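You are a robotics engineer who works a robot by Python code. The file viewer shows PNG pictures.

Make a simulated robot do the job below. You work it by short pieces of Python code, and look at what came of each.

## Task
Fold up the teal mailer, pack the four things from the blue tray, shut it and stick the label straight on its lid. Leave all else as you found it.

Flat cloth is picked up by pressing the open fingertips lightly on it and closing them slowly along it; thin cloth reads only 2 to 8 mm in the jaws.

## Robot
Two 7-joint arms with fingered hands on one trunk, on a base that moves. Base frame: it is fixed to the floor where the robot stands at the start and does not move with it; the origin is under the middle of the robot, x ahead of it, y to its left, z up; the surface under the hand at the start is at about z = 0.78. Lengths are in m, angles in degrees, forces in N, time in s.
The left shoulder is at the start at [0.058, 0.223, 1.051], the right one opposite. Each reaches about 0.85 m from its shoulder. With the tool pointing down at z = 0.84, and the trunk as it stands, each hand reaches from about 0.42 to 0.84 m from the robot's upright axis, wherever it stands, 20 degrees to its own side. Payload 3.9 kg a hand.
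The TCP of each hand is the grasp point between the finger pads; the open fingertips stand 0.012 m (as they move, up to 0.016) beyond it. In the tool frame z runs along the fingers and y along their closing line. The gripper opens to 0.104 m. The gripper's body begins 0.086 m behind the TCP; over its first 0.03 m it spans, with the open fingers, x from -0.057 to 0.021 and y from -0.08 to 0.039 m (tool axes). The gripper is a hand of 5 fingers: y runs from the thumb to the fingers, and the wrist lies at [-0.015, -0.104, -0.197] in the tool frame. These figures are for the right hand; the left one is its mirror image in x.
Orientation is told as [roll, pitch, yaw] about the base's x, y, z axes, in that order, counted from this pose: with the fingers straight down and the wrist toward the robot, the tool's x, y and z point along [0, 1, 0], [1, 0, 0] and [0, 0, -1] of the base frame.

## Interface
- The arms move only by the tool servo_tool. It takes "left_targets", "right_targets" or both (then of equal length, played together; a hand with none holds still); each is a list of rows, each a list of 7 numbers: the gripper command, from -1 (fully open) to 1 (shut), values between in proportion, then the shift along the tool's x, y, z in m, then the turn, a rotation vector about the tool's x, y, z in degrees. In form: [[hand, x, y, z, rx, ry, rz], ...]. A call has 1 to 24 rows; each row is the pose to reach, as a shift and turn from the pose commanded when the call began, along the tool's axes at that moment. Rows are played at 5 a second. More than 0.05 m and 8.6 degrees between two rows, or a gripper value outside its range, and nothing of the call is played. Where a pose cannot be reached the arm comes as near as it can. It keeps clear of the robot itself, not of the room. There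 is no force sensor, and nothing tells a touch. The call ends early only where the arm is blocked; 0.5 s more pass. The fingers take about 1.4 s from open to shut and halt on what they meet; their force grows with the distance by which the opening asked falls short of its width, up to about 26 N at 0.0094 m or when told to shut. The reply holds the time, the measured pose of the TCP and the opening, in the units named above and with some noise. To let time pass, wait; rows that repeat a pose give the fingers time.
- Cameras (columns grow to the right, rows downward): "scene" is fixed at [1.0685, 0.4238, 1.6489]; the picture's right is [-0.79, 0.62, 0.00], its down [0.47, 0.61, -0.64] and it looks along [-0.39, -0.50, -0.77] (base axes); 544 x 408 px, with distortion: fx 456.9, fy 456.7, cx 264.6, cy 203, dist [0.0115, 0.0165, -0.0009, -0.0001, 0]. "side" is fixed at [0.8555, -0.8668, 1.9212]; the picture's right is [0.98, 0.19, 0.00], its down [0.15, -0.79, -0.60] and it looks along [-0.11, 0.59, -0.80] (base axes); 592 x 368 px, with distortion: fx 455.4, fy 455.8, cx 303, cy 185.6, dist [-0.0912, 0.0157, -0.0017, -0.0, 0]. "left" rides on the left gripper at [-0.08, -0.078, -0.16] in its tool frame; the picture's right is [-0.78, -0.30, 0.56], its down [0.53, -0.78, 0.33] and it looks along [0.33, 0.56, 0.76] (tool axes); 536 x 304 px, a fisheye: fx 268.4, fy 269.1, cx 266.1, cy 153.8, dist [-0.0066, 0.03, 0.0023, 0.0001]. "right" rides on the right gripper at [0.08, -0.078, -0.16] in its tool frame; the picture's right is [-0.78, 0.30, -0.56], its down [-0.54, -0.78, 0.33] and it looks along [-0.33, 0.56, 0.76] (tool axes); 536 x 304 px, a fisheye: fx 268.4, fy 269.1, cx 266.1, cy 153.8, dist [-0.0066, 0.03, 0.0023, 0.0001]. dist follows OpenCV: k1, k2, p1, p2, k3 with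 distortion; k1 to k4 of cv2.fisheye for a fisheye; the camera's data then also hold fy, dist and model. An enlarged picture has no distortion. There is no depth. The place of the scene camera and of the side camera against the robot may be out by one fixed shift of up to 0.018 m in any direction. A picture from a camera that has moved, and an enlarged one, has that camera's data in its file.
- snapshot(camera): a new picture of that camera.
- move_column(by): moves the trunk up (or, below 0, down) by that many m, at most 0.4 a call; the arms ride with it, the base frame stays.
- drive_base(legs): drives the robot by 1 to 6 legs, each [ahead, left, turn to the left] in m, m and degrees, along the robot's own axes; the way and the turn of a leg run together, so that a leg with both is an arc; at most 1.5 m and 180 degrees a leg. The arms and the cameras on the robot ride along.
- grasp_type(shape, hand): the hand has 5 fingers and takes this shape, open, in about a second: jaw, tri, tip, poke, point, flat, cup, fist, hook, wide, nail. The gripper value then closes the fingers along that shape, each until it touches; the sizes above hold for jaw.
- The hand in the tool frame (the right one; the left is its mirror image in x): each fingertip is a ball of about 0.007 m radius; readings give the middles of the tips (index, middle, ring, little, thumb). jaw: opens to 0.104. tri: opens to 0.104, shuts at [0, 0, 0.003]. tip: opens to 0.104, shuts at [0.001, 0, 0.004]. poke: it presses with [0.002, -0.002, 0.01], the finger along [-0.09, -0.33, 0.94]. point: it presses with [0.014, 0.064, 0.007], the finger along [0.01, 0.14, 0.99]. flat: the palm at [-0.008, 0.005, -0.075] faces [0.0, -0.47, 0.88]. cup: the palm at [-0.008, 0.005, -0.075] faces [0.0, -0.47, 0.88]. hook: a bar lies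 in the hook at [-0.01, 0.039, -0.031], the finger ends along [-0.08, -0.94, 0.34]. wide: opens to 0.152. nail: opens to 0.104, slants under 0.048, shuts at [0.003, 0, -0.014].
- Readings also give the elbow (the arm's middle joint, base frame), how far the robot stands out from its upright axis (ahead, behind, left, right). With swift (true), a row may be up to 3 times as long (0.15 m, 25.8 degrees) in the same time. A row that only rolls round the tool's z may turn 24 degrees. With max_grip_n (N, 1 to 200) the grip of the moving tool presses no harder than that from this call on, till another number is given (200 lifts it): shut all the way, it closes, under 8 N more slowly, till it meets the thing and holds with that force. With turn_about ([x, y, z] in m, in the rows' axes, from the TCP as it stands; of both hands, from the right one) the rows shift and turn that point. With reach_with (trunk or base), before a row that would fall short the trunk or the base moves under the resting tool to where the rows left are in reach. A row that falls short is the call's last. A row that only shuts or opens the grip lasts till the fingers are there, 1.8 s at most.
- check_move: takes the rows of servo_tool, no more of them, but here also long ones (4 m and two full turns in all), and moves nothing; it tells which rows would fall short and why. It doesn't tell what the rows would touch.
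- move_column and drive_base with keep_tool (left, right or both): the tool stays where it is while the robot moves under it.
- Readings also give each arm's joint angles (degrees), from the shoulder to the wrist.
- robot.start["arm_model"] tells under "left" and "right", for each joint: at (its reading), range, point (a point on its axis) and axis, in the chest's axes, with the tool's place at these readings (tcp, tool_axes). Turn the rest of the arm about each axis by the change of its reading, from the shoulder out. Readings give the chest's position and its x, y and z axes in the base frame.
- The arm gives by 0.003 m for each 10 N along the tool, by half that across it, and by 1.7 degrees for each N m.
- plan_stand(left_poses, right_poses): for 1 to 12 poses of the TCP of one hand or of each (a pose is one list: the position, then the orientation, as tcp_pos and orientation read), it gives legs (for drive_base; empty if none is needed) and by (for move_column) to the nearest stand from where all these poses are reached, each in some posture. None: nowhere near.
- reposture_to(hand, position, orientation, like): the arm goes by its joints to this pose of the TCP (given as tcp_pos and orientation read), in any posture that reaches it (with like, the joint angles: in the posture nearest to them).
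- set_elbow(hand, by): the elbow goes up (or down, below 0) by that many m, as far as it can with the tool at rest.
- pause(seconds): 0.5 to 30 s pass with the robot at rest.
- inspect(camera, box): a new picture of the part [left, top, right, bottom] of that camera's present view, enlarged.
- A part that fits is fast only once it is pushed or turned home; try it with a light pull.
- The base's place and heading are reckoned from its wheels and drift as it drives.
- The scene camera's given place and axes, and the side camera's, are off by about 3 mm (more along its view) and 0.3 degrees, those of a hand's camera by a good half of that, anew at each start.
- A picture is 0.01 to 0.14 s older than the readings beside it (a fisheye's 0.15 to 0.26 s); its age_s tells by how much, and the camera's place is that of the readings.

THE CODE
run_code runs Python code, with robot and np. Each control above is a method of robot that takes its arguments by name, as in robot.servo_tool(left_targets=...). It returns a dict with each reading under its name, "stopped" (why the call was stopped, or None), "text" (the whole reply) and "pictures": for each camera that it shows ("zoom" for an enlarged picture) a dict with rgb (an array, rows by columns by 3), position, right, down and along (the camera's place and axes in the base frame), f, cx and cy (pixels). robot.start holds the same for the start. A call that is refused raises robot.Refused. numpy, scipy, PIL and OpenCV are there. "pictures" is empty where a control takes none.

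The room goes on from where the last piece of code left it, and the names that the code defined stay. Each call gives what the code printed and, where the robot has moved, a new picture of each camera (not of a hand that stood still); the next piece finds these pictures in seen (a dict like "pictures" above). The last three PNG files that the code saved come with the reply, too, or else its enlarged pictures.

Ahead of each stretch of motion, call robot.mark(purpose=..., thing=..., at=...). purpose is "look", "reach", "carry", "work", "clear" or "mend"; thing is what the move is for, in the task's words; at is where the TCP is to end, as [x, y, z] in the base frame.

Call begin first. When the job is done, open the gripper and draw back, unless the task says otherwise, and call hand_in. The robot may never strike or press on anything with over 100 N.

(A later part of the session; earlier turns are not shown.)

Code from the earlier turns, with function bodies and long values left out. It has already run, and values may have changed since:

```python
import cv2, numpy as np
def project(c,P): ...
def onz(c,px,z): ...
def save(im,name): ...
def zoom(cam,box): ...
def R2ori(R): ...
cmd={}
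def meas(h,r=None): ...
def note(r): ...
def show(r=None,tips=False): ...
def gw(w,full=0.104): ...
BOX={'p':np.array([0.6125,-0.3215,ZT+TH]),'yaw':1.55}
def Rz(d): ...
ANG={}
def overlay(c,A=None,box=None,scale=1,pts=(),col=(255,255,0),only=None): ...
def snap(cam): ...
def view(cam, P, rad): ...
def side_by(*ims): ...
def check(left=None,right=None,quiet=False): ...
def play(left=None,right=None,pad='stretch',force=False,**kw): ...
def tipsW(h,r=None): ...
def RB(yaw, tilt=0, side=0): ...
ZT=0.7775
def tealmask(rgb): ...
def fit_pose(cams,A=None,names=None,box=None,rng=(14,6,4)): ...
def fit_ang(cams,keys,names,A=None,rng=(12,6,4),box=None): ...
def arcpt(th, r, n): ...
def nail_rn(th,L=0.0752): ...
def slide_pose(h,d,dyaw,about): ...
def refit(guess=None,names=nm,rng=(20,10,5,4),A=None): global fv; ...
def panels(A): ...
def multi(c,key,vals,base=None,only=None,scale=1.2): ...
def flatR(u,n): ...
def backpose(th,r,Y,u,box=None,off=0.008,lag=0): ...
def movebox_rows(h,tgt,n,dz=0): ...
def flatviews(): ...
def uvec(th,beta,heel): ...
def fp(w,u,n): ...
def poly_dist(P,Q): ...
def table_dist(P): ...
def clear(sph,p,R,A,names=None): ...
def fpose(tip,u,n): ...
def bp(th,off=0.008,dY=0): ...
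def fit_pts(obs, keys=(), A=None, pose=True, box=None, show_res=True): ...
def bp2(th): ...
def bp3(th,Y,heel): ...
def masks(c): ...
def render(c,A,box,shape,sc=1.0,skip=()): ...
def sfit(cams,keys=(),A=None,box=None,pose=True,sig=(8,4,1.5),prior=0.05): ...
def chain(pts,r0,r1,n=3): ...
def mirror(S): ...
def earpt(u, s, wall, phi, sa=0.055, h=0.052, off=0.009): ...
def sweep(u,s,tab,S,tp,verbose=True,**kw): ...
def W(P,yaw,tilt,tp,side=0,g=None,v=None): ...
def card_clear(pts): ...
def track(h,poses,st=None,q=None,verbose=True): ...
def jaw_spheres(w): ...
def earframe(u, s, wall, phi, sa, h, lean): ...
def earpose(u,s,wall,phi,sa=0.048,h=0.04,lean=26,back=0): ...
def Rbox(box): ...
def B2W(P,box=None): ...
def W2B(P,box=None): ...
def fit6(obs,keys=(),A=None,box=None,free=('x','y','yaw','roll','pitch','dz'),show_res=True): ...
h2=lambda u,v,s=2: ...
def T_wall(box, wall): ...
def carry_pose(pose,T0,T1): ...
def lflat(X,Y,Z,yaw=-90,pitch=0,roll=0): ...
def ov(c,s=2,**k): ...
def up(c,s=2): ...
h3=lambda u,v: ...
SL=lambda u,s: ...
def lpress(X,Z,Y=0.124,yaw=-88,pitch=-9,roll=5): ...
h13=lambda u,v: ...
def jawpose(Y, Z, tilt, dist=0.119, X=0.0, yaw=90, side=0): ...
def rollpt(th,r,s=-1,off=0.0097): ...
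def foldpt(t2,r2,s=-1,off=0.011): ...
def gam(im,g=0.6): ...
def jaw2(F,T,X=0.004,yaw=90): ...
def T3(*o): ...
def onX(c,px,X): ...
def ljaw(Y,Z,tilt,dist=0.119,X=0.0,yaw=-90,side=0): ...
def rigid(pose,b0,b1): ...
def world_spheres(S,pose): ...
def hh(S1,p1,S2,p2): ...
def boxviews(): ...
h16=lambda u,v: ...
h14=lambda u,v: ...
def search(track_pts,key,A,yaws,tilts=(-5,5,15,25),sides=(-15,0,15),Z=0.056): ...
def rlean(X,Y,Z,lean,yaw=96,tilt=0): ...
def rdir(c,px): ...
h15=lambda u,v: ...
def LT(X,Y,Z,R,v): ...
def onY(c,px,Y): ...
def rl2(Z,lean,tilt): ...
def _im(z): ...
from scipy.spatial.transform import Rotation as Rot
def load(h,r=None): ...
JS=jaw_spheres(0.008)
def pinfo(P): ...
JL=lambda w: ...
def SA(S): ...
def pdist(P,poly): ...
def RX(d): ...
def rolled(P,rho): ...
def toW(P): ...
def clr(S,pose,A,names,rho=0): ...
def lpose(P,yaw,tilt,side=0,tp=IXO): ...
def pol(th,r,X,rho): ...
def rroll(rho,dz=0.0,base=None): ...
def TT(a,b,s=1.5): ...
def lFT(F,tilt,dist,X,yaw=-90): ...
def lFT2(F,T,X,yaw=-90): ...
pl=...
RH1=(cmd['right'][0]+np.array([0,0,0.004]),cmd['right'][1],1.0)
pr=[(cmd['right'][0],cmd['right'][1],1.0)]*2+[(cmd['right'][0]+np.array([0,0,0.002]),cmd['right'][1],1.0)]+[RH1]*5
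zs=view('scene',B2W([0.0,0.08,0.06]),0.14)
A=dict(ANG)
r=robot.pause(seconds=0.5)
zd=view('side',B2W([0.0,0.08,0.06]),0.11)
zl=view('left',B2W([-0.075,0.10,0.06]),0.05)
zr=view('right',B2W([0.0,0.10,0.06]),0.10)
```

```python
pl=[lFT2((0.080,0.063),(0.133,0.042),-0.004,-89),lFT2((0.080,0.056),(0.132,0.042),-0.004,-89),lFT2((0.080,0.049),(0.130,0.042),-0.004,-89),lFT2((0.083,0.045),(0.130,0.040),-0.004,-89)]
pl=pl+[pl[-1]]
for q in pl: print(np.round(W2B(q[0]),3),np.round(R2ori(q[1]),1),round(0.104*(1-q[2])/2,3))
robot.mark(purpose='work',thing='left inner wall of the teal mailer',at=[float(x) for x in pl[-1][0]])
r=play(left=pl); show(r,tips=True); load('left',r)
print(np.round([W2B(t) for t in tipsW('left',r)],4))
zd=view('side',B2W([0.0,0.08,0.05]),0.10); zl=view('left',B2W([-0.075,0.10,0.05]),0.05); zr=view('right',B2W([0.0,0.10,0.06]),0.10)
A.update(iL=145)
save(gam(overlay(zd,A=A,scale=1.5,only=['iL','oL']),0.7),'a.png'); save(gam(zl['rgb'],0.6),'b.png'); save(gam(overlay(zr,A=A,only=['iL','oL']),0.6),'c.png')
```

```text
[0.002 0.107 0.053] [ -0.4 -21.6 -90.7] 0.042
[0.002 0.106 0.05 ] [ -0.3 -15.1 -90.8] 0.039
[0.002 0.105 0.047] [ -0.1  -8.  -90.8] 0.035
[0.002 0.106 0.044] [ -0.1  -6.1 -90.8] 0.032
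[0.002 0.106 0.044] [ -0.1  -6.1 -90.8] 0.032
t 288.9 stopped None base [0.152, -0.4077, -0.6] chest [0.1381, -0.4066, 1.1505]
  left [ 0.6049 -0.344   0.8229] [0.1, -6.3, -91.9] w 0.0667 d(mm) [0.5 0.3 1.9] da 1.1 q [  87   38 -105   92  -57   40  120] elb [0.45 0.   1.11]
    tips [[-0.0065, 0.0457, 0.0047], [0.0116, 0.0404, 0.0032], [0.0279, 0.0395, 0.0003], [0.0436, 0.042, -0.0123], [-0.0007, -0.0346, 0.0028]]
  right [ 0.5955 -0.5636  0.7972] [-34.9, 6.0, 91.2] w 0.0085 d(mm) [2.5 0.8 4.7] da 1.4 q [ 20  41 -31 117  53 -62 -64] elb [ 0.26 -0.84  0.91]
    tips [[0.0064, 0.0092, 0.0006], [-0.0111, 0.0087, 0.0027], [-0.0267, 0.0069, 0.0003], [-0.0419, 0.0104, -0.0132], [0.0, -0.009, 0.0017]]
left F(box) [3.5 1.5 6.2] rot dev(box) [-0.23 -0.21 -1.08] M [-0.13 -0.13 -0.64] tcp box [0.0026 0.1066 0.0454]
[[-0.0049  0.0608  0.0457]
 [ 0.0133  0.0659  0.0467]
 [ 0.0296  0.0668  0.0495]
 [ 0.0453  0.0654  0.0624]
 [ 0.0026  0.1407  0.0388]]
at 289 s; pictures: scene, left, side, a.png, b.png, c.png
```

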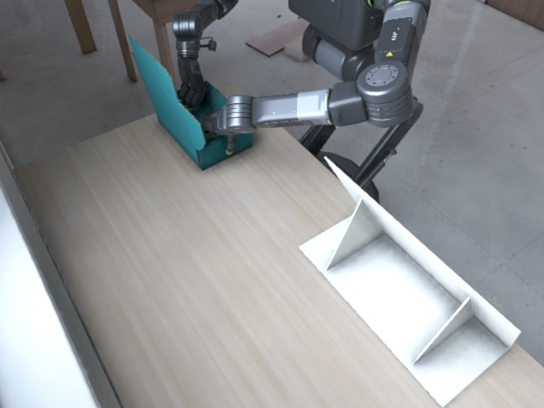

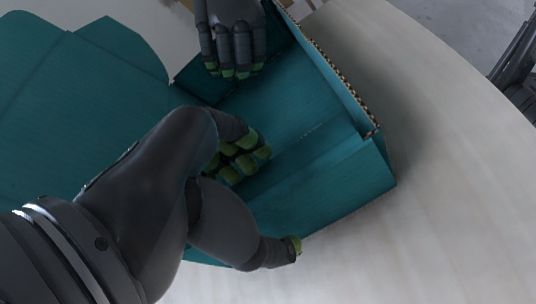

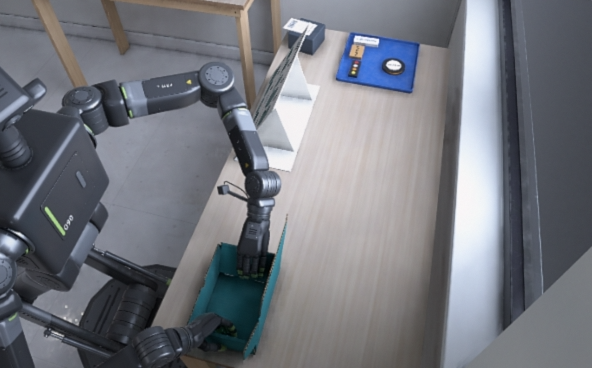

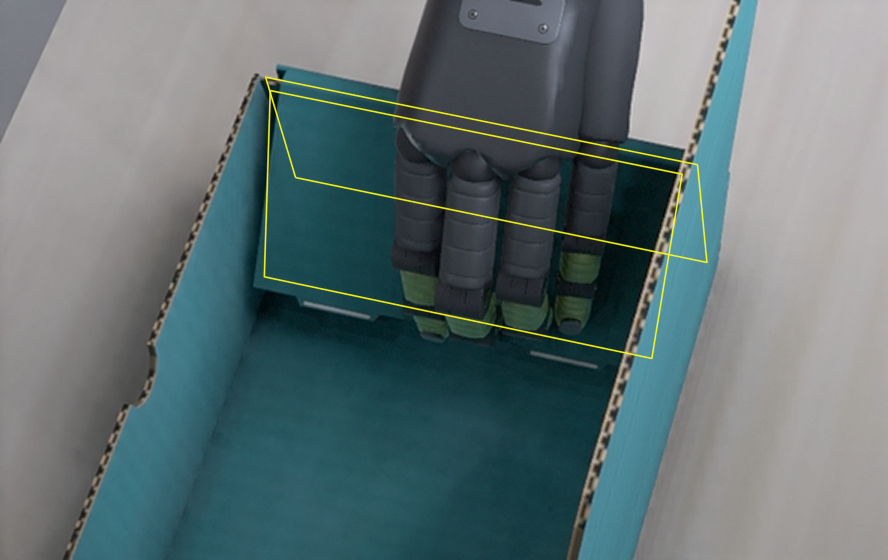

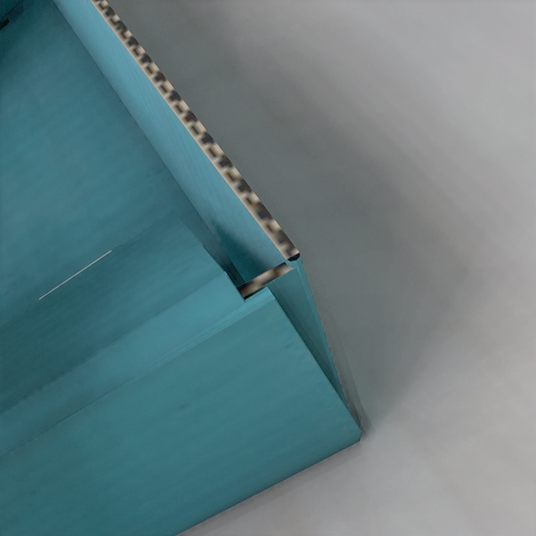

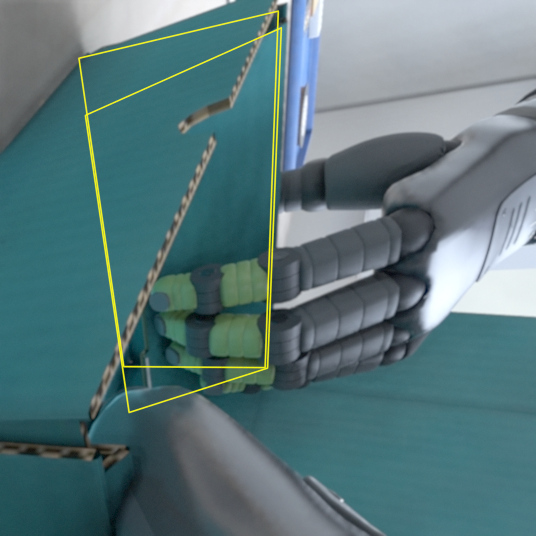

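```python
c1=W2B(onz(zl,(360,438),ZT+0.0005)); c2=W2B(onz(zl,(178,534),ZT+0.0005)); print(c1,c2)
cl=snap('left'); c3=W2B(onz(cl,(190,259),ZT+0.0005)); print(c3)
Yo=float(np.clip(0.5*(c2[1]+c3[1]),0.118,0.125)); print('outer face',Yo)
Yc=Yo-0.004-0.0012
def lpin(Yt,Z,tilt,g,X=0.002,yaw=-89): return (toW([X,Yt,Z]),RB(yaw,tilt,0),g)
pl=[lpin(0.104,0.043,5,gw(0.034)),lpin(0.104,0.042,4,gw(0.032)),lpin(Yc-0.011,0.040,3,gw(0.026)),lpin(Yc-0.007,0.038,2,gw(0.018)),lpin(Yc-0.003,0.036,1,gw(0.010)),lpin(Yc,0.034,0,1.0),lpin(Yc,0.033,0,1.0),lpin(Yc,0.033,0,1.0)]
robot.mark(purpose='work',thing='left inner wall of the teal mailer',at=[float(x) for x in pl[-1][0]])
r=play(left=pl,max_grip_n=200); show(r,tips=True); load('left',r)
print(np.round([W2B(t) for t in tipsW('left',r)],4))
zd=view('side',B2W([0.0,0.10,0.035]),0.07); zl=view('left',B2W([-0.075,0.115,0.07]),0.025); zr=view('right',B2W([0.0,0.10,0.06]),0.10)
save(gam(zd['rgb'],0.55),'a.png'); save(gam(zl['rgb'],0.6),'b.png'); save(gam(zr['rgb'],0.6),'c.png')
```

```text
[-0.0788  0.1237  0.0005] [-0.029   0.124   0.0005]
[0.1487 0.0887 0.0005]
outer face 0.118
t 291.8 stopped None base [0.1521, -0.4076, -0.6] chest [0.1376, -0.4062, 1.1506]
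  left [ 0.6054 -0.3343  0.8149] [0.5, -0.1, -91.7] w 0.0252 d(mm) [0.9 3.5 4.4] da 1.0 q [  90   36 -110   92  -62   41  126] elb [ 0.45 -0.01  1.13]
    tips [[-0.004, 0.0174, 0.0019], [0.0106, 0.017, 0.0041], [0.0268, 0.0189, 0.0], [0.043, 0.0201, -0.0122], [-0.0006, -0.0139, 0.001]]
  right [ 0.5939 -0.565   0.7956] [-34.7, 6.2, 91.2] w 0.0077 d(mm) [ 0.9 -0.6  3.1] da 1.4 q [ 20  41 -31 117  53 -62 -64] elb [ 0.27 -0.84  0.91]
    tips [[0.0049, 0.0092, 0.0021], [-0.0111, 0.0087, 0.0027], [-0.0267, 0.0069, 0.0003], [-0.0419, 0.0104, -0.0132], [0.0005, -0.0102, 0.002]]
left F(box) [ 5.  23.6 14.7] rot dev(box) [-0.1 -0.5 -0.9] M [-0.06 -0.29 -0.53] tcp box [0.0027 0.1163 0.0374]
[[-0.0015  0.099   0.0355]
 [ 0.0131  0.0992  0.0334]
 [ 0.0292  0.097   0.0377]
 [ 0.0453  0.0955  0.05  ]
 [ 0.0024  0.1303  0.0364]]
at 292 s; pictures: scene, left, side, a.png, b.png, c.png
```

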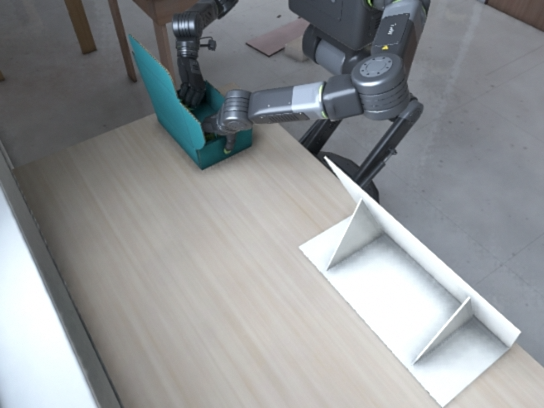

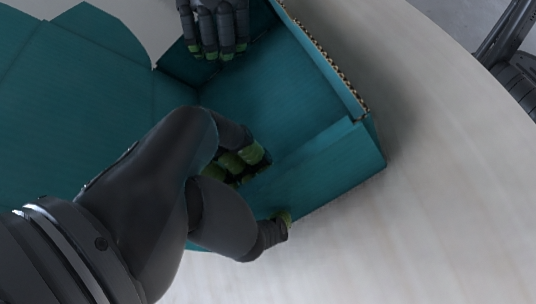

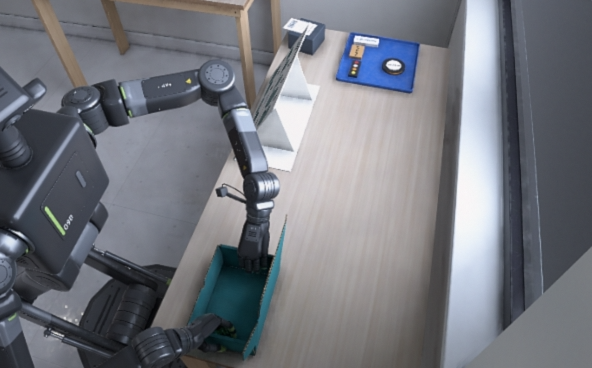

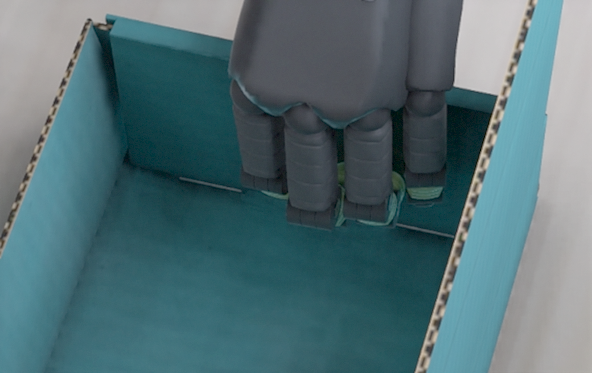

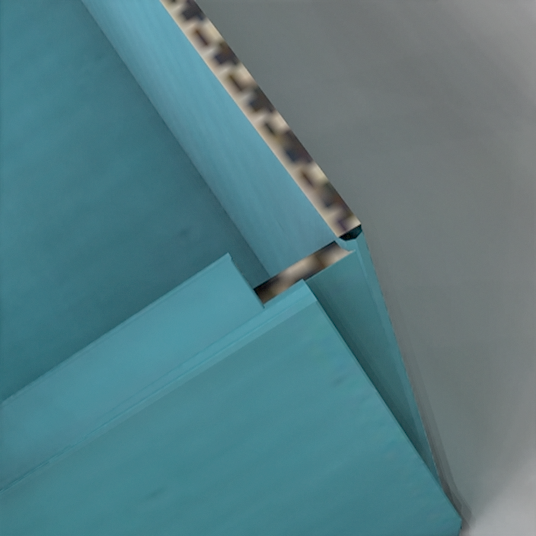

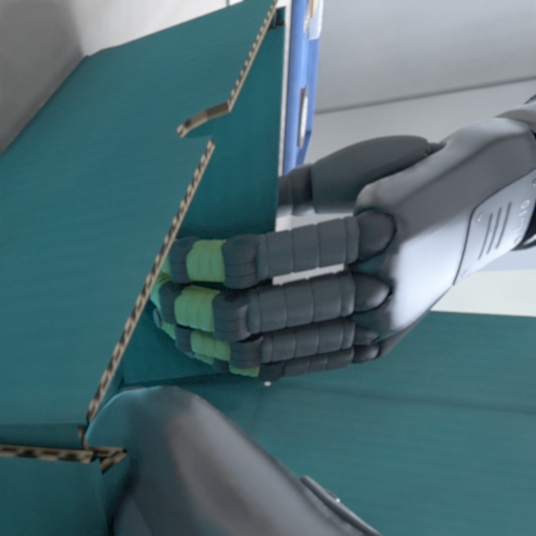

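```python
pl=[lpin(0.1165,0.034,0,1.0),lpin(0.1190,0.034,0,1.0),lpin(0.1195,0.034,0,1.0)]
robot.mark(purpose='work',thing='left inner wall of the teal mailer',at=[float(x) for x in pl[-1][0]])
r=play(left=pl); show(r,tips=True); load('left',r); load('right',r)
print(np.round([W2B(t) for t in tipsW('left',r)],4))
zd=view('side',B2W([-0.03,0.11,0.03]),0.045); zl=view('left',B2W([-0.075,0.115,0.07]),0.025); zr=view('right',B2W([0.0,0.115,0.07]),0.09)
save(gam(zd['rgb'],0.55),'a.png'); save(gam(zl['rgb'],0.6),'b.png'); save(gam(zr['rgb'],0.6),'c.png')
```

```text
t 292.9 stopped None base [0.1521, -0.4077, -0.6] chest [0.1378, -0.4063, 1.1506]
  left [ 0.6053 -0.3304  0.8142] [0.4, -0.3, -91.9] w 0.0134 d(mm) [0.5 0.7 2.7] da 1.2 q [  90   37 -110   92  -62   41  125] elb [ 0.45 -0.    1.13]
    tips [[-0.0059, 0.0111, 0.0019], [0.0111, 0.0121, 0.0036], [0.0279, 0.0135, -0.0011], [0.0432, 0.0143, -0.0119], [-0.0013, -0.0069, 0.0006]]
  right [ 0.5939 -0.5654  0.7956] [-34.7, 6.2, 91.3] w 0.0077 d(mm) [ 0.9 -1.   3.1] da 1.3 q [ 20  41 -31 117  53 -62 -64] elb [ 0.27 -0.84  0.91]
    tips [[0.0049, 0.0092, 0.0021], [-0.0111, 0.0087, 0.0027], [-0.0267, 0.0069, 0.0003], [-0.0419, 0.0104, -0.0132], [0.0005, -0.0102, 0.002]]
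left F(box) [3.5 4.9 9. ] rot dev(box) [-0.3 -0.4 -1.1] M [-0.17 -0.24 -0.65] tcp box [0.0025 0.1202 0.0367]
right F(box) [ 9.9 -7.  15.2] rot dev(box) [ 0.4  -0.01 -1.21] M [ 0.24 -0.01 -0.71] tcp box [-0.0015 -0.115   0.0181]
[[-0.0036  0.1093  0.0348]
 [ 0.0134  0.1079  0.0332]
 [ 0.0301  0.1062  0.0381]
 [ 0.0453  0.1051  0.049 ]
 [ 0.0014  0.1272  0.0361]]
at 293 s; pictures: scene, left, side, a.png, b.png, c.png
```

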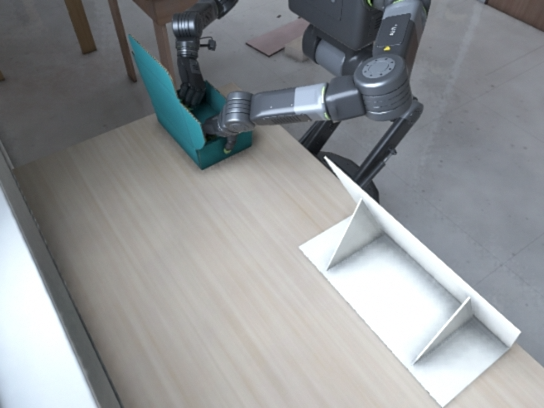

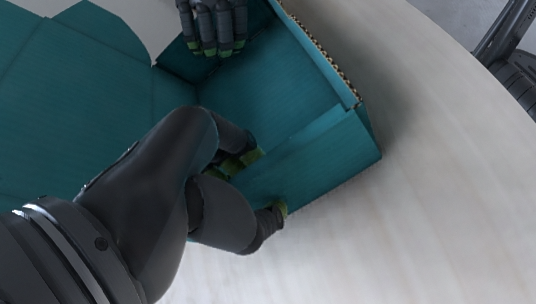

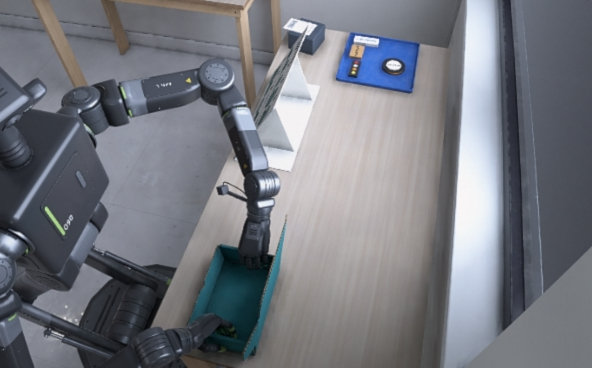

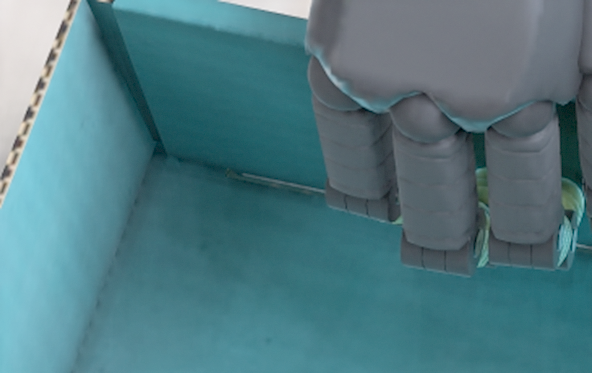

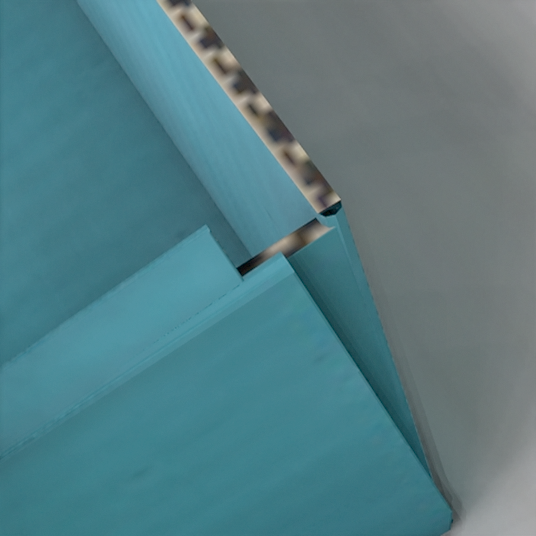

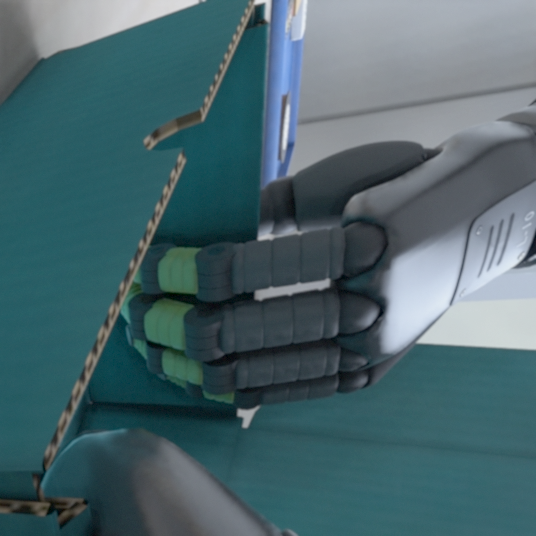

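```python
zd=view('side',B2W([-0.072,0.115,0.075]),0.02); zr=view('right',B2W([-0.072,0.115,0.075]),0.025); zs=view('scene',B2W([0.078,0.115,0.075]),0.025)
save(side_by(gam(zd['rgb'],0.6),gam(zr['rgb'],0.55),gam(zs['rgb'],0.6)),'a.png')
zd2=view('side',B2W([-0.042,0.113,0.003]),0.02); zl2=view('left',B2W([-0.042,-0.113,0.003]),0.04)
save(gam(zd2['rgb'],0.5),'b.png'); save(gam(zl2['rgb'],0.5),'c.png')
```

```text
at 293 s; pictures: a.png, b.png, c.png
```

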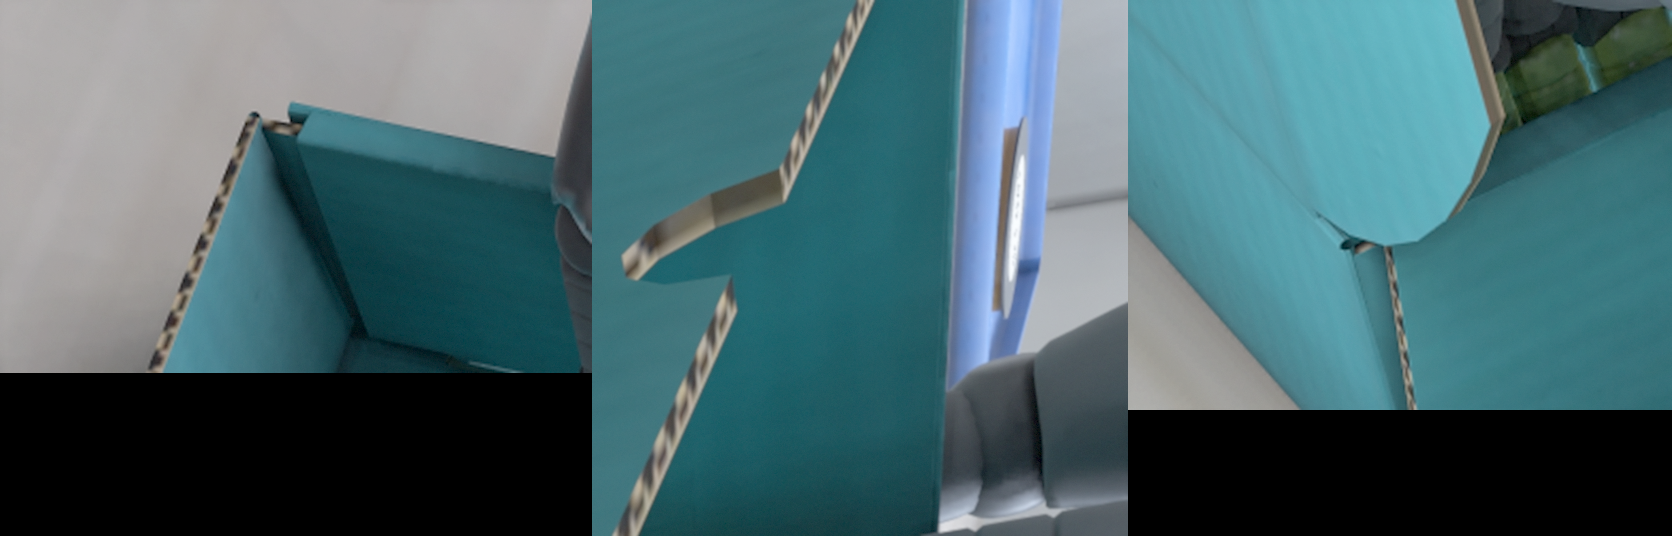

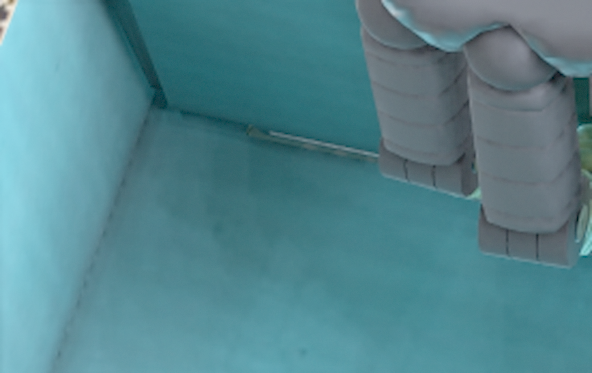

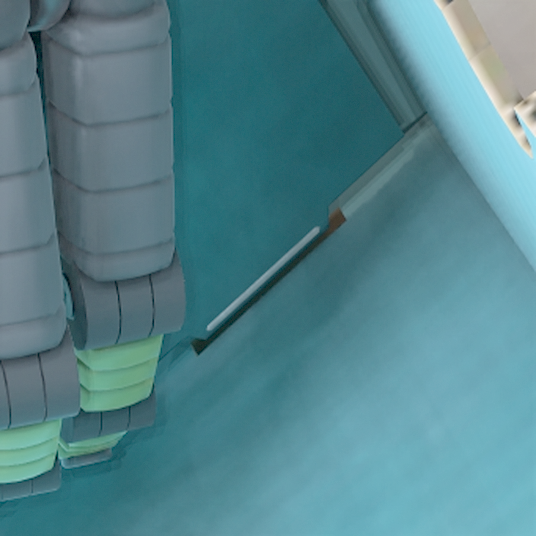

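```python
pRr=(cmd['right'][0]+np.array([0,0,0.003]),cmd['right'][1])
pl=[lpin(0.1195,0.034,0,gw(0.004)),lpin(0.1195,0.034,0,gw(0.010)),lpin(0.1195,0.034,0,gw(0.016)),lpin(0.1195,0.034,0,gw(0.020))]
pr=[cmd['right']+(gw(0.004),),cmd['right']+(gw(0.010),),pRr+(gw(0.016),),pRr+(gw(0.020),)]
robot.mark(purpose='work',thing='inner walls of the teal mailer',at=[float(x) for x in pl[-1][0]])
r=play(left=pl,right=pr); show(r,tips=True); load('left',r); load('right',r)
print(np.round([W2B(t) for t in tipsW('left',r)],4))
zd2=view('side',B2W([-0.042,0.113,0.003]),0.02); zl2=view('left',B2W([-0.042,-0.113,0.003]),0.04); zl=view('left',B2W([-0.075,0.115,0.07]),0.025)
save(gam(zd2['rgb'],0.5),'a.png'); save(gam(zl2['rgb'],0.5),'b.png'); save(gam(zl['rgb'],0.6),'c.png')
```

```text
t 295.5 stopped None base [0.1521, -0.4077, -0.6] chest [0.1375, -0.4071, 1.1498]
  left [ 0.6041 -0.3306  0.8128] [0.3, -0.4, -91.8] w 0.0179 d(mm) [-0.7  0.5  1.3] da 1.1 q [  90   37 -110   92  -62   41  125] elb [ 0.45 -0.    1.13]
    tips [[-0.0048, 0.0111, 0.0015], [0.0113, 0.0149, 0.0039], [0.0266, 0.016, -0.0009], [0.0433, 0.0166, -0.0116], [0.0001, -0.0109, 0.0006]]
  right [ 0.5936 -0.5659  0.8009] [-34.9, 5.6, 91.5] w 0.0223 d(mm) [ 0.6 -1.5  5.4] da 1.4 q [ 21  41 -30 118  54 -62 -64] elb [ 0.27 -0.84  0.91]
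    tips [[0.0057, 0.0219, 0.0028], [-0.0114, 0.0184, 0.0042], [-0.0268, 0.0185, 0.0006], [-0.0415, 0.0201, -0.0129], [-0.0002, -0.0185, 0.0033]]
left F(box) [-4.5  3.3  4.3] rot dev(box) [-0.4 -0.3 -1. ] M [-0.23 -0.18 -0.59] tcp box [0.0013 0.12   0.0353]
right F(box) [ 11.9 -10.7  25. ] rot dev(box) [ 1.02 -0.17 -0.99] M [ 0.6  -0.1  -0.58] tcp box [-0.0018 -0.1155  0.0234]
[[-0.0037  0.109   0.0339]
 [ 0.0124  0.1049  0.0316]
 [ 0.0276  0.1035  0.0365]
 [ 0.0443  0.1027  0.0472]
 [ 0.0016  0.1309  0.0346]]
at 296 s; pictures: scene, right, left, side, a.png, b.png, c.png
```

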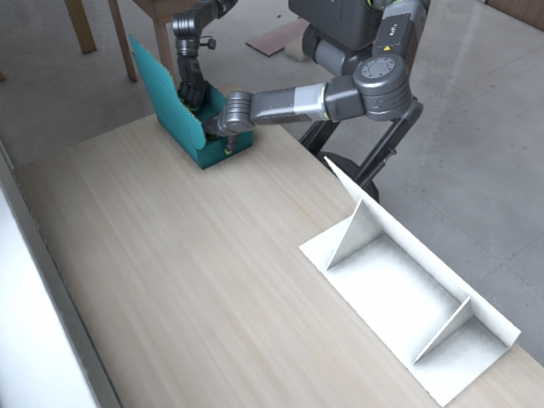

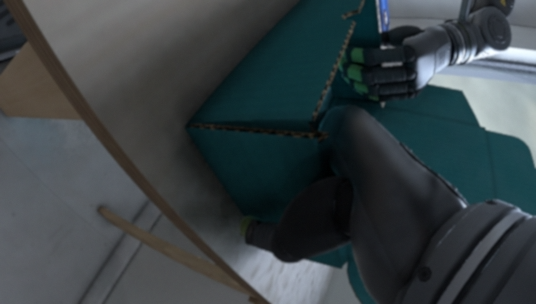

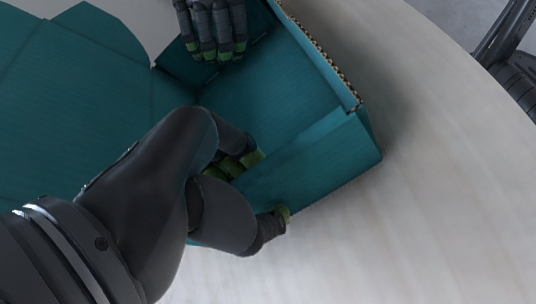

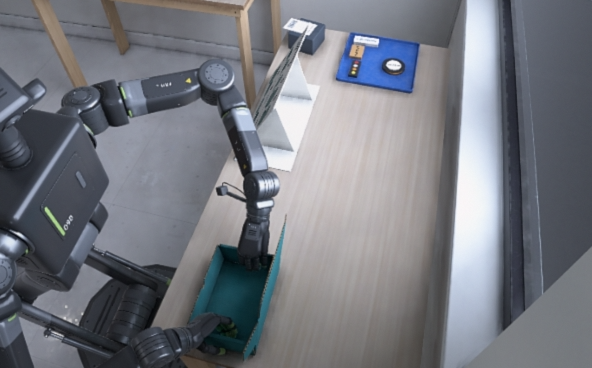

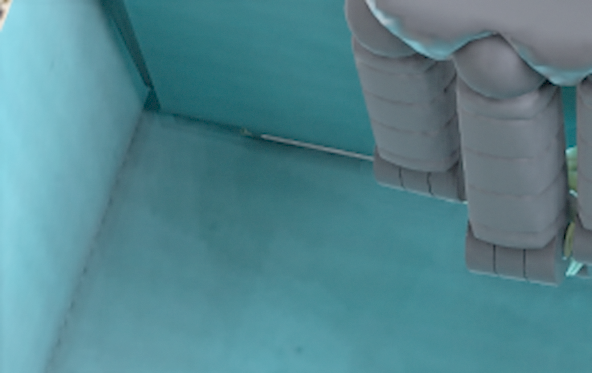

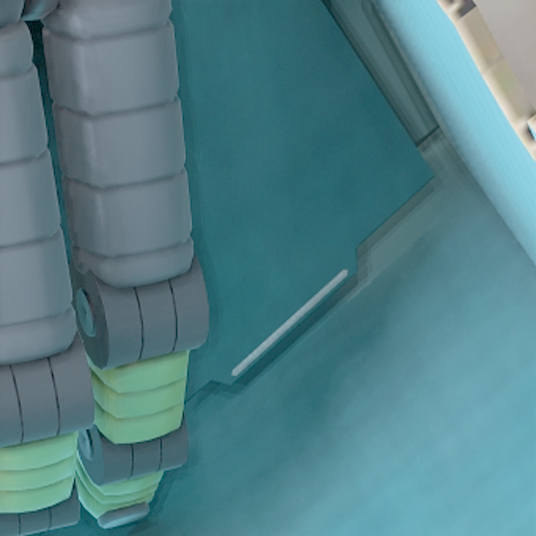

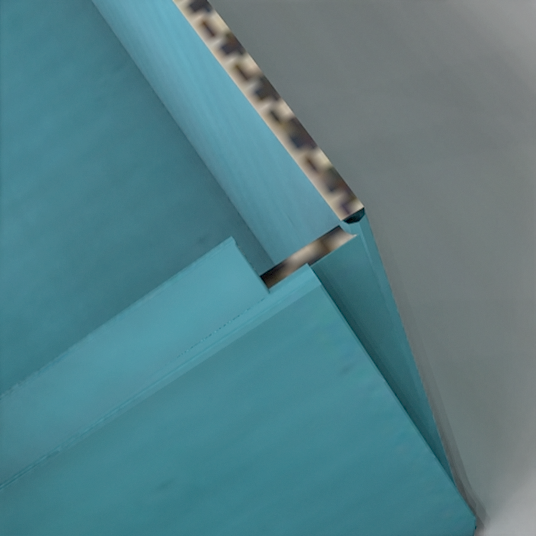

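```python
zr=view('right',B2W([-0.08,0.115,0.078]),0.02); zr2=view('right',B2W([-0.076,-0.115,0.078]),0.015); zl3=view('left',B2W([-0.075,-0.115,0.075]),0.025)
save(gam(zr['rgb'],0.55),'a.png'); save(gam(zr2['rgb'],0.55),'b.png'); save(gam(zl3['rgb'],0.55),'c.png')
print(np.round(W2B(zr['position']),3),np.round(W2B(zl3['position']),3), zr['f'], zr2['f'], zl3['f'])
```

```text
[-0.155 -0.192  0.116] [-0.079  0.199  0.195] 1999.5 1978.5 1999.5
at 296 s; pictures: a.png, b.png, c.png
```

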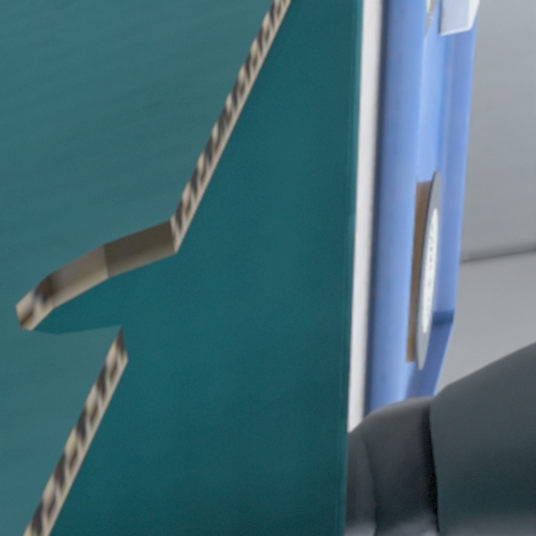

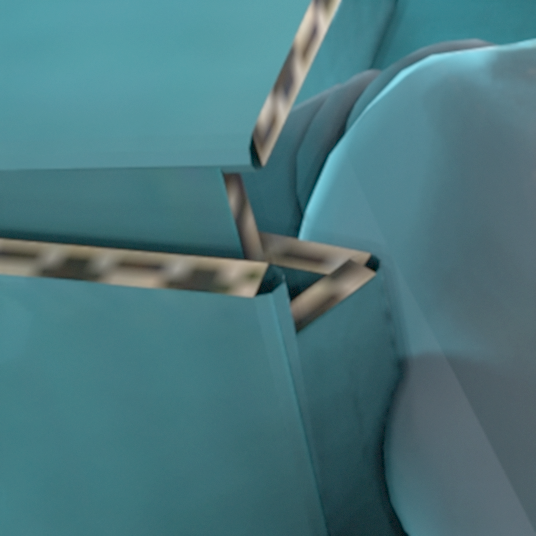

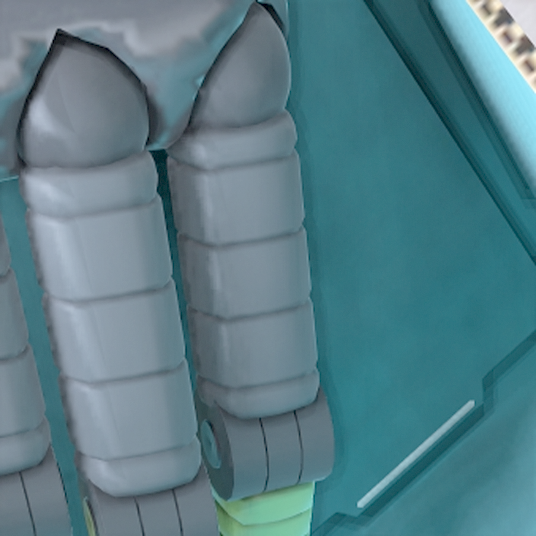

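```python
cr=snap('right'); print(project(cr,B2W([-0.078,0.115,0.079])), project(cr,B2W([0.078,0.115,0.079])))
za=zoom('right',[330,0,390,34]); zb=zoom('right',[325,85,385,119])
save(gam(za['rgb'],0.5),'a.png'); save(gam(zb['rgb'],0.5),'b.png')
for px in [(293,315),(372,263),(270,278),(262,248)]: print(px,np.round(onX(zr2,px,-0.075),4),np.round(onX(zr2,px,-0.079),4))
```

```text
[370.1717 -10.3964] [380.0276 101.5447]
(293, 315) [-0.075  -0.1167  0.0802] [-0.079  -0.1205  0.082 ]
(372, 263) [-0.075  -0.112   0.0835] [-0.079  -0.116   0.0852]
(270, 278) [-0.075  -0.1139  0.078 ] [-0.079  -0.1178  0.0799]
(262, 248) [-0.075  -0.1115  0.0767] [-0.079  -0.1155  0.0787]
at 296 s; pictures: a.png, b.png
```

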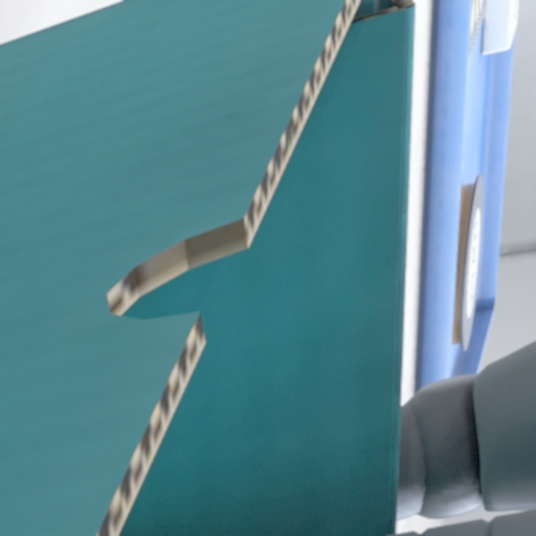

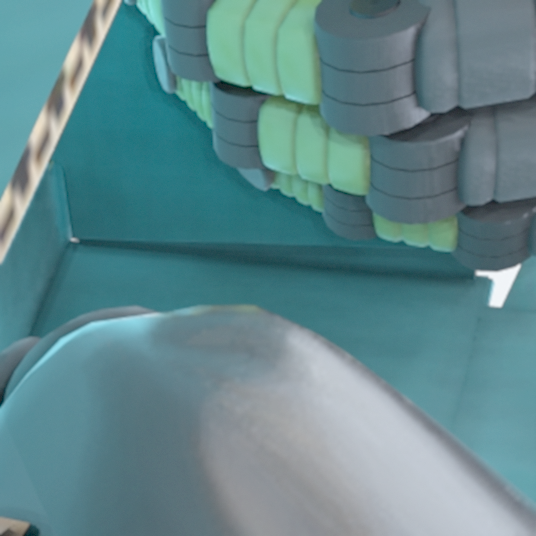

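```python
pl=[lpin(0.1185,0.034,0,gw(0.028)),lpin(0.1185,0.034,0,gw(0.034))]
robot.mark(purpose='work',thing='left inner wall of the teal mailer',at=[float(x) for x in pl[-1][0]])
r=play(left=pl); show(r,tips=True); load('left',r); load('right',r)
print(np.round([W2B(t) for t in tipsW('left',r)],4))
zd2=view('side',B2W([-0.042,0.113,0.003]),0.02); zd3=view('side',B2W([-0.072,0.115,0.075]),0.02); zs3=view('scene',B2W([-0.042,-0.11,0.02]),0.04)
save(gam(zd2['rgb'],0.5),'a.png'); save(gam(zd3['rgb'],0.55),'b.png'); save(gam(zs3['rgb'],0.5),'c.png')
```

```text
t 296.6 stopped None base [0.152, -0.4076, -0.6] chest [0.1372, -0.407, 1.1499]
  left [ 0.6023 -0.3315  0.8137] [0.3, -0.4, -91.9] w 0.0348 d(mm) [-2.4  0.6  2.2] da 1.2 q [  90   37 -110   92  -62   41  125] elb [ 0.45 -0.    1.12]
    tips [[-0.0053, 0.0236, 0.0043], [0.0108, 0.0241, 0.0036], [0.0282, 0.0242, 0.0007], [0.0423, 0.0262, -0.0118], [0.0, -0.0237, 0.0036]]
  right [ 0.5935 -0.564   0.8023] [-35.1, 5.5, 91.6] w 0.0211 d(mm) [0.5 0.4 6.8] da 1.5 q [ 21  41 -30 118  54 -62 -64] elb [ 0.27 -0.84  0.91]
    tips [[0.0057, 0.0221, 0.0049], [-0.0104, 0.017, 0.0037], [-0.0268, 0.0185, 0.0006], [-0.0415, 0.0201, -0.0129], [-0.0002, -0.0185, 0.0033]]
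left F(box) [-16.3   3.6   7.3] rot dev(box) [-0.4 -0.3 -1.1] M [-0.23 -0.18 -0.65] tcp box [-0.0004  0.119   0.0362]
right F(box) [13.3  1.7 30.7] rot dev(box) [ 1.13 -0.36 -0.87] M [ 0.66 -0.21 -0.51] tcp box [-0.0019 -0.1136  0.0248]
[[-0.0062  0.0955  0.032 ]
 [ 0.0099  0.0947  0.0328]
 [ 0.0273  0.0943  0.0358]
 [ 0.0413  0.0921  0.0484]
 [ 0.0001  0.1427  0.0324]]
at 297 s; pictures: scene, left, side, a.png, b.png, c.png
```

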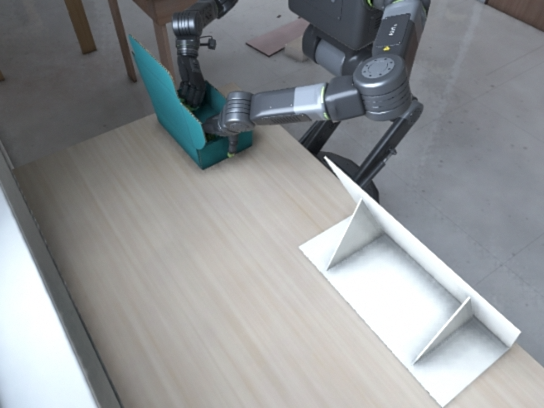

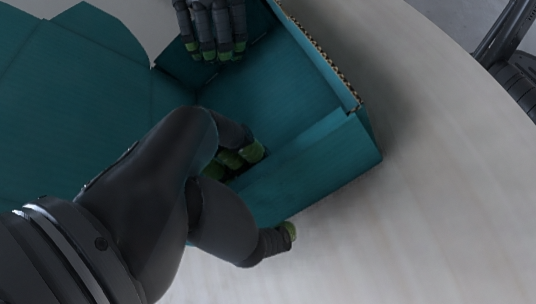

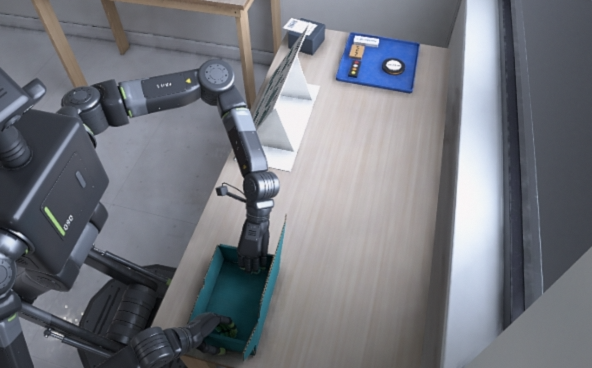

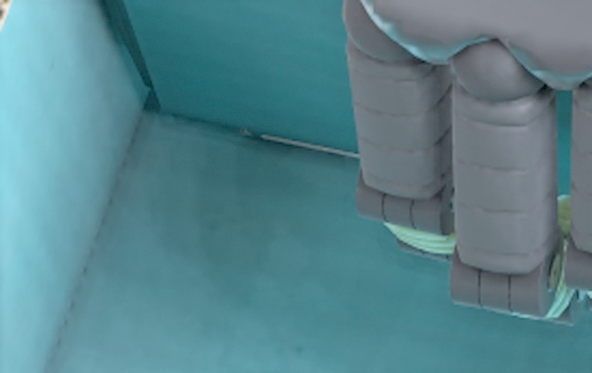

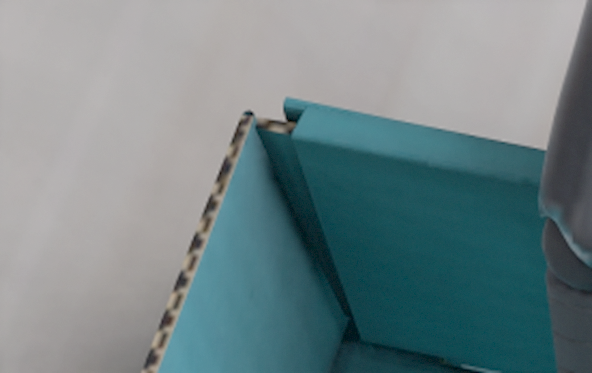

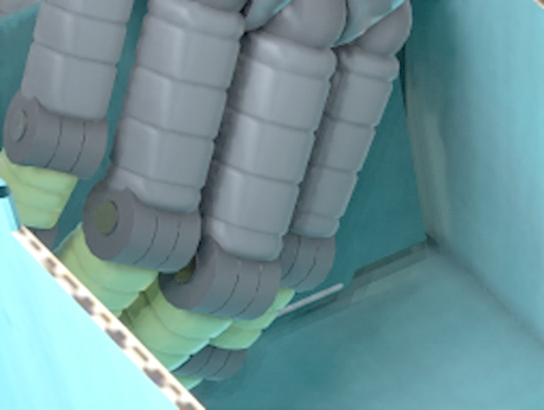

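```python
fv=boxviews(); A=dict(ANG); A.update(oL=90,iL=180,oR=90,iR=172,eFL=90,eBL=90); ANG.update(A)
res=sfit(fv,['F','B','lid']); 
def rpose(X,Y,Z,lean,tilt,yaw=91.5):
    R0_=RB(yaw,0,0); Q=Rz(BOX['yaw'])
    Rl=Q@Rot.from_euler('y',-lean,degrees=True).as_matrix()@Q.T
    Rt=Q@RX(tilt)@Q.T
    return (toW([X,Y,Z]),Rt@Rl@R0_)
q=rpose(-0.002,-0.114,0.018,35,-6); print(np.round(R2ori(q[1]),1),np.round(R2ori(cmd['right'][1]),1),np.round(q[0],4),np.round(cmd['right'][0],4))
def ridge_clear(S,pose,Y=-0.1135,Z=0.0805):
    S=SA(S); P=np.array([W2B(x) for x in pose[0]+S[:,:3]@pose[1].T])
    d=np.hypot(np.hypot(P[:,1]-Y,P[:,2]-Z),np.clip(abs(P[:,0])-0.076,0,None))-S[:,3]-0.0012
    idx=[i for i in range(len(S)) if i<15 or i in(15,16,25,26,55,56,57)]
    i=idx[int(np.argmin(d[idx]))]; return round(1000*d[i],1),i,np.round(P[i],3)
print('now',ridge_clear(JS,meas('right')[:2]))
for lean in (45,50,55):
  for tilt in (-4,0,4):
    for Z in (0.03,0.04,0.05):
        q=rpose(0.03,-0.115,Z,lean,tilt); print(lean,tilt,Z,ridge_clear(JS,q),clr(JS,q,A,['F','wR','B']))
```

```text
sfit [ 0.6006 -0.4516  0.7802] -1.74 {'F': 86.2, 'B': 84.2, 'lid': -0.6} cost 1132
[-34.9   6.9  89.4] [-34.7   6.6  92.5] [ 0.5934 -0.5644  0.7955] [ 0.593  -0.5644  0.7955]
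now (np.float64(2.9), 2, array([-0.056, -0.093,  0.092]))
45 -4 0.03 (np.float64(0.2), 5, array([-0.045, -0.119,  0.1  ])) {'F': 27, 'wR': 32, 'B': 27, 'tab': 15}
45 -4 0.04 (np.float64(5.4), 2, array([-0.034, -0.094,  0.097])) {'F': 33, 'wR': 31, 'B': 28, 'tab': 25}
45 -4 0.05 (np.float64(12.8), 2, array([-0.034, -0.094,  0.107])) {'F': 40, 'wR': 31, 'B': 29, 'tab': 35}
45 0 0.03 (np.float64(-2.9), 2, array([-0.034, -0.098,  0.088])) {'F': 28, 'wR': 31, 'B': 27, 'tab': 16}
45 0 0.04 (np.float64(3.4), 2, array([-0.034, -0.098,  0.098])) {'F': 33, 'wR': 30, 'B': 28, 'tab': 26}
45 0 0.05 (np.float64(11.7), 2, array([-0.034, -0.098,  0.108])) {'F': 40, 'wR': 31, 'B': 29, 'tab': 36}
45 4 0.03 (np.float64(-5.8), 2, array([-0.034, -0.102,  0.089])) {'F': 28, 'wR': 31, 'B': 27, 'tab': 16}
45 4 0.04 (np.float64(1.9), 2, array([-0.034, -0.102,  0.099])) {'F': 33, 'wR': 30, 'B': 28, 'tab': 26}
45 4 0.05 (np.float64(10.9), 2, array([-0.034, -0.102,  0.109])) {'F': 40, 'wR': 30, 'B': 29, 'tab': 36}
50 -4 0.03 (np.float64(-6.1), 5, array([-0.051, -0.119,  0.093])) {'F': 19, 'wR': 35, 'B': 29, 'tab': 15}
50 -4 0.04 (np.float64(1.7), 2, array([-0.039, -0.094,  0.091])) {'F': 24, 'wR': 34, 'B': 30, 'tab': 25}
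50 -4 0.05 (np.float64(8.0), 2, array([-0.039, -0.094,  0.101])) {'F': 31, 'wR': 34, 'B': 31, 'tab': 35}
50 0 0.03 (np.float64(-4.7), 2, array([-0.039, -0.098,  0.083])) {'F': 19, 'wR': 34, 'B': 29, 'tab': 15}
50 0 0.04 (np.float64(-0.6), 2, array([-0.039, -0.098,  0.093])) {'F': 24, 'wR': 34, 'B': 30, 'tab': 25}
50 0 0.05 (np.float64(6.8), 2, array([-0.039, -0.098,  0.103])) {'F': 31, 'wR': 34, 'B': 31, 'tab': 35}
50 4 0.03 (np.float64(-8.1), 2, array([-0.039, -0.102,  0.084])) {'F': 20, 'wR': 34, 'B': 29, 'tab': 16}
50 4 0.04 (np.float64(-2.6), 2, array([-0.039, -0.102,  0.094])) {'F': 25, 'wR': 33, 'B': 30, 'tab': 26}
50 4 0.05 (np.float64(5.8), 2, array([-0.039, -0.102,  0.104])) {'F': 31, 'wR': 33, 'B': 31, 'tab': 36}
55 -4 0.03 (np.float64(-11.8), 5, array([-0.056, -0.12 ,  0.086])) {'F': 12, 'wR': 38, 'B': 31, 'tab': 15}
55 -4 0.04 (np.float64(-3.4), 5, array([-0.056, -0.12 ,  0.096])) {'F': 16, 'wR': 38, 'B': 32, 'tab': 25}
55 -4 0.05 (np.float64(3.4), 2, array([-0.043, -0.095,  0.095])) {'F': 22, 'wR': 36, 'B': 33, 'tab': 35}
55 0 0.03 (np.float64(-8.8), 5, array([-0.056, -0.124,  0.086])) {'F': 12, 'wR': 38, 'B': 31, 'tab': 15}
55 0 0.04 (np.float64(-3.7), 2, array([-0.043, -0.098,  0.086])) {'F': 16, 'wR': 37, 'B': 32, 'tab': 25}
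55 0 0.05 (np.float64(1.9), 2, array([-0.043, -0.098,  0.096])) {'F': 22, 'wR': 35, 'B': 33, 'tab': 35}
55 4 0.03 (np.float64(-7.7), 2, array([-0.043, -0.101,  0.077])) {'F': 13, 'wR': 37, 'B': 31, 'tab': 16}
55 4 0.04 (np.float64(-6.2), 2, array([-0.043, -0.101,  0.087])) {'F': 16, 'wR': 37, 'B': 32, 'tab': 26}
55 4 0.05 (np.float64(0.6), 2, array([-0.043, -0.101,  0.097])) {'F': 22, 'wR': 35, 'B': 33, 'tab': 36}
at 297 s; pictures: 1154_zoom.png, 1155_zoom.png
```

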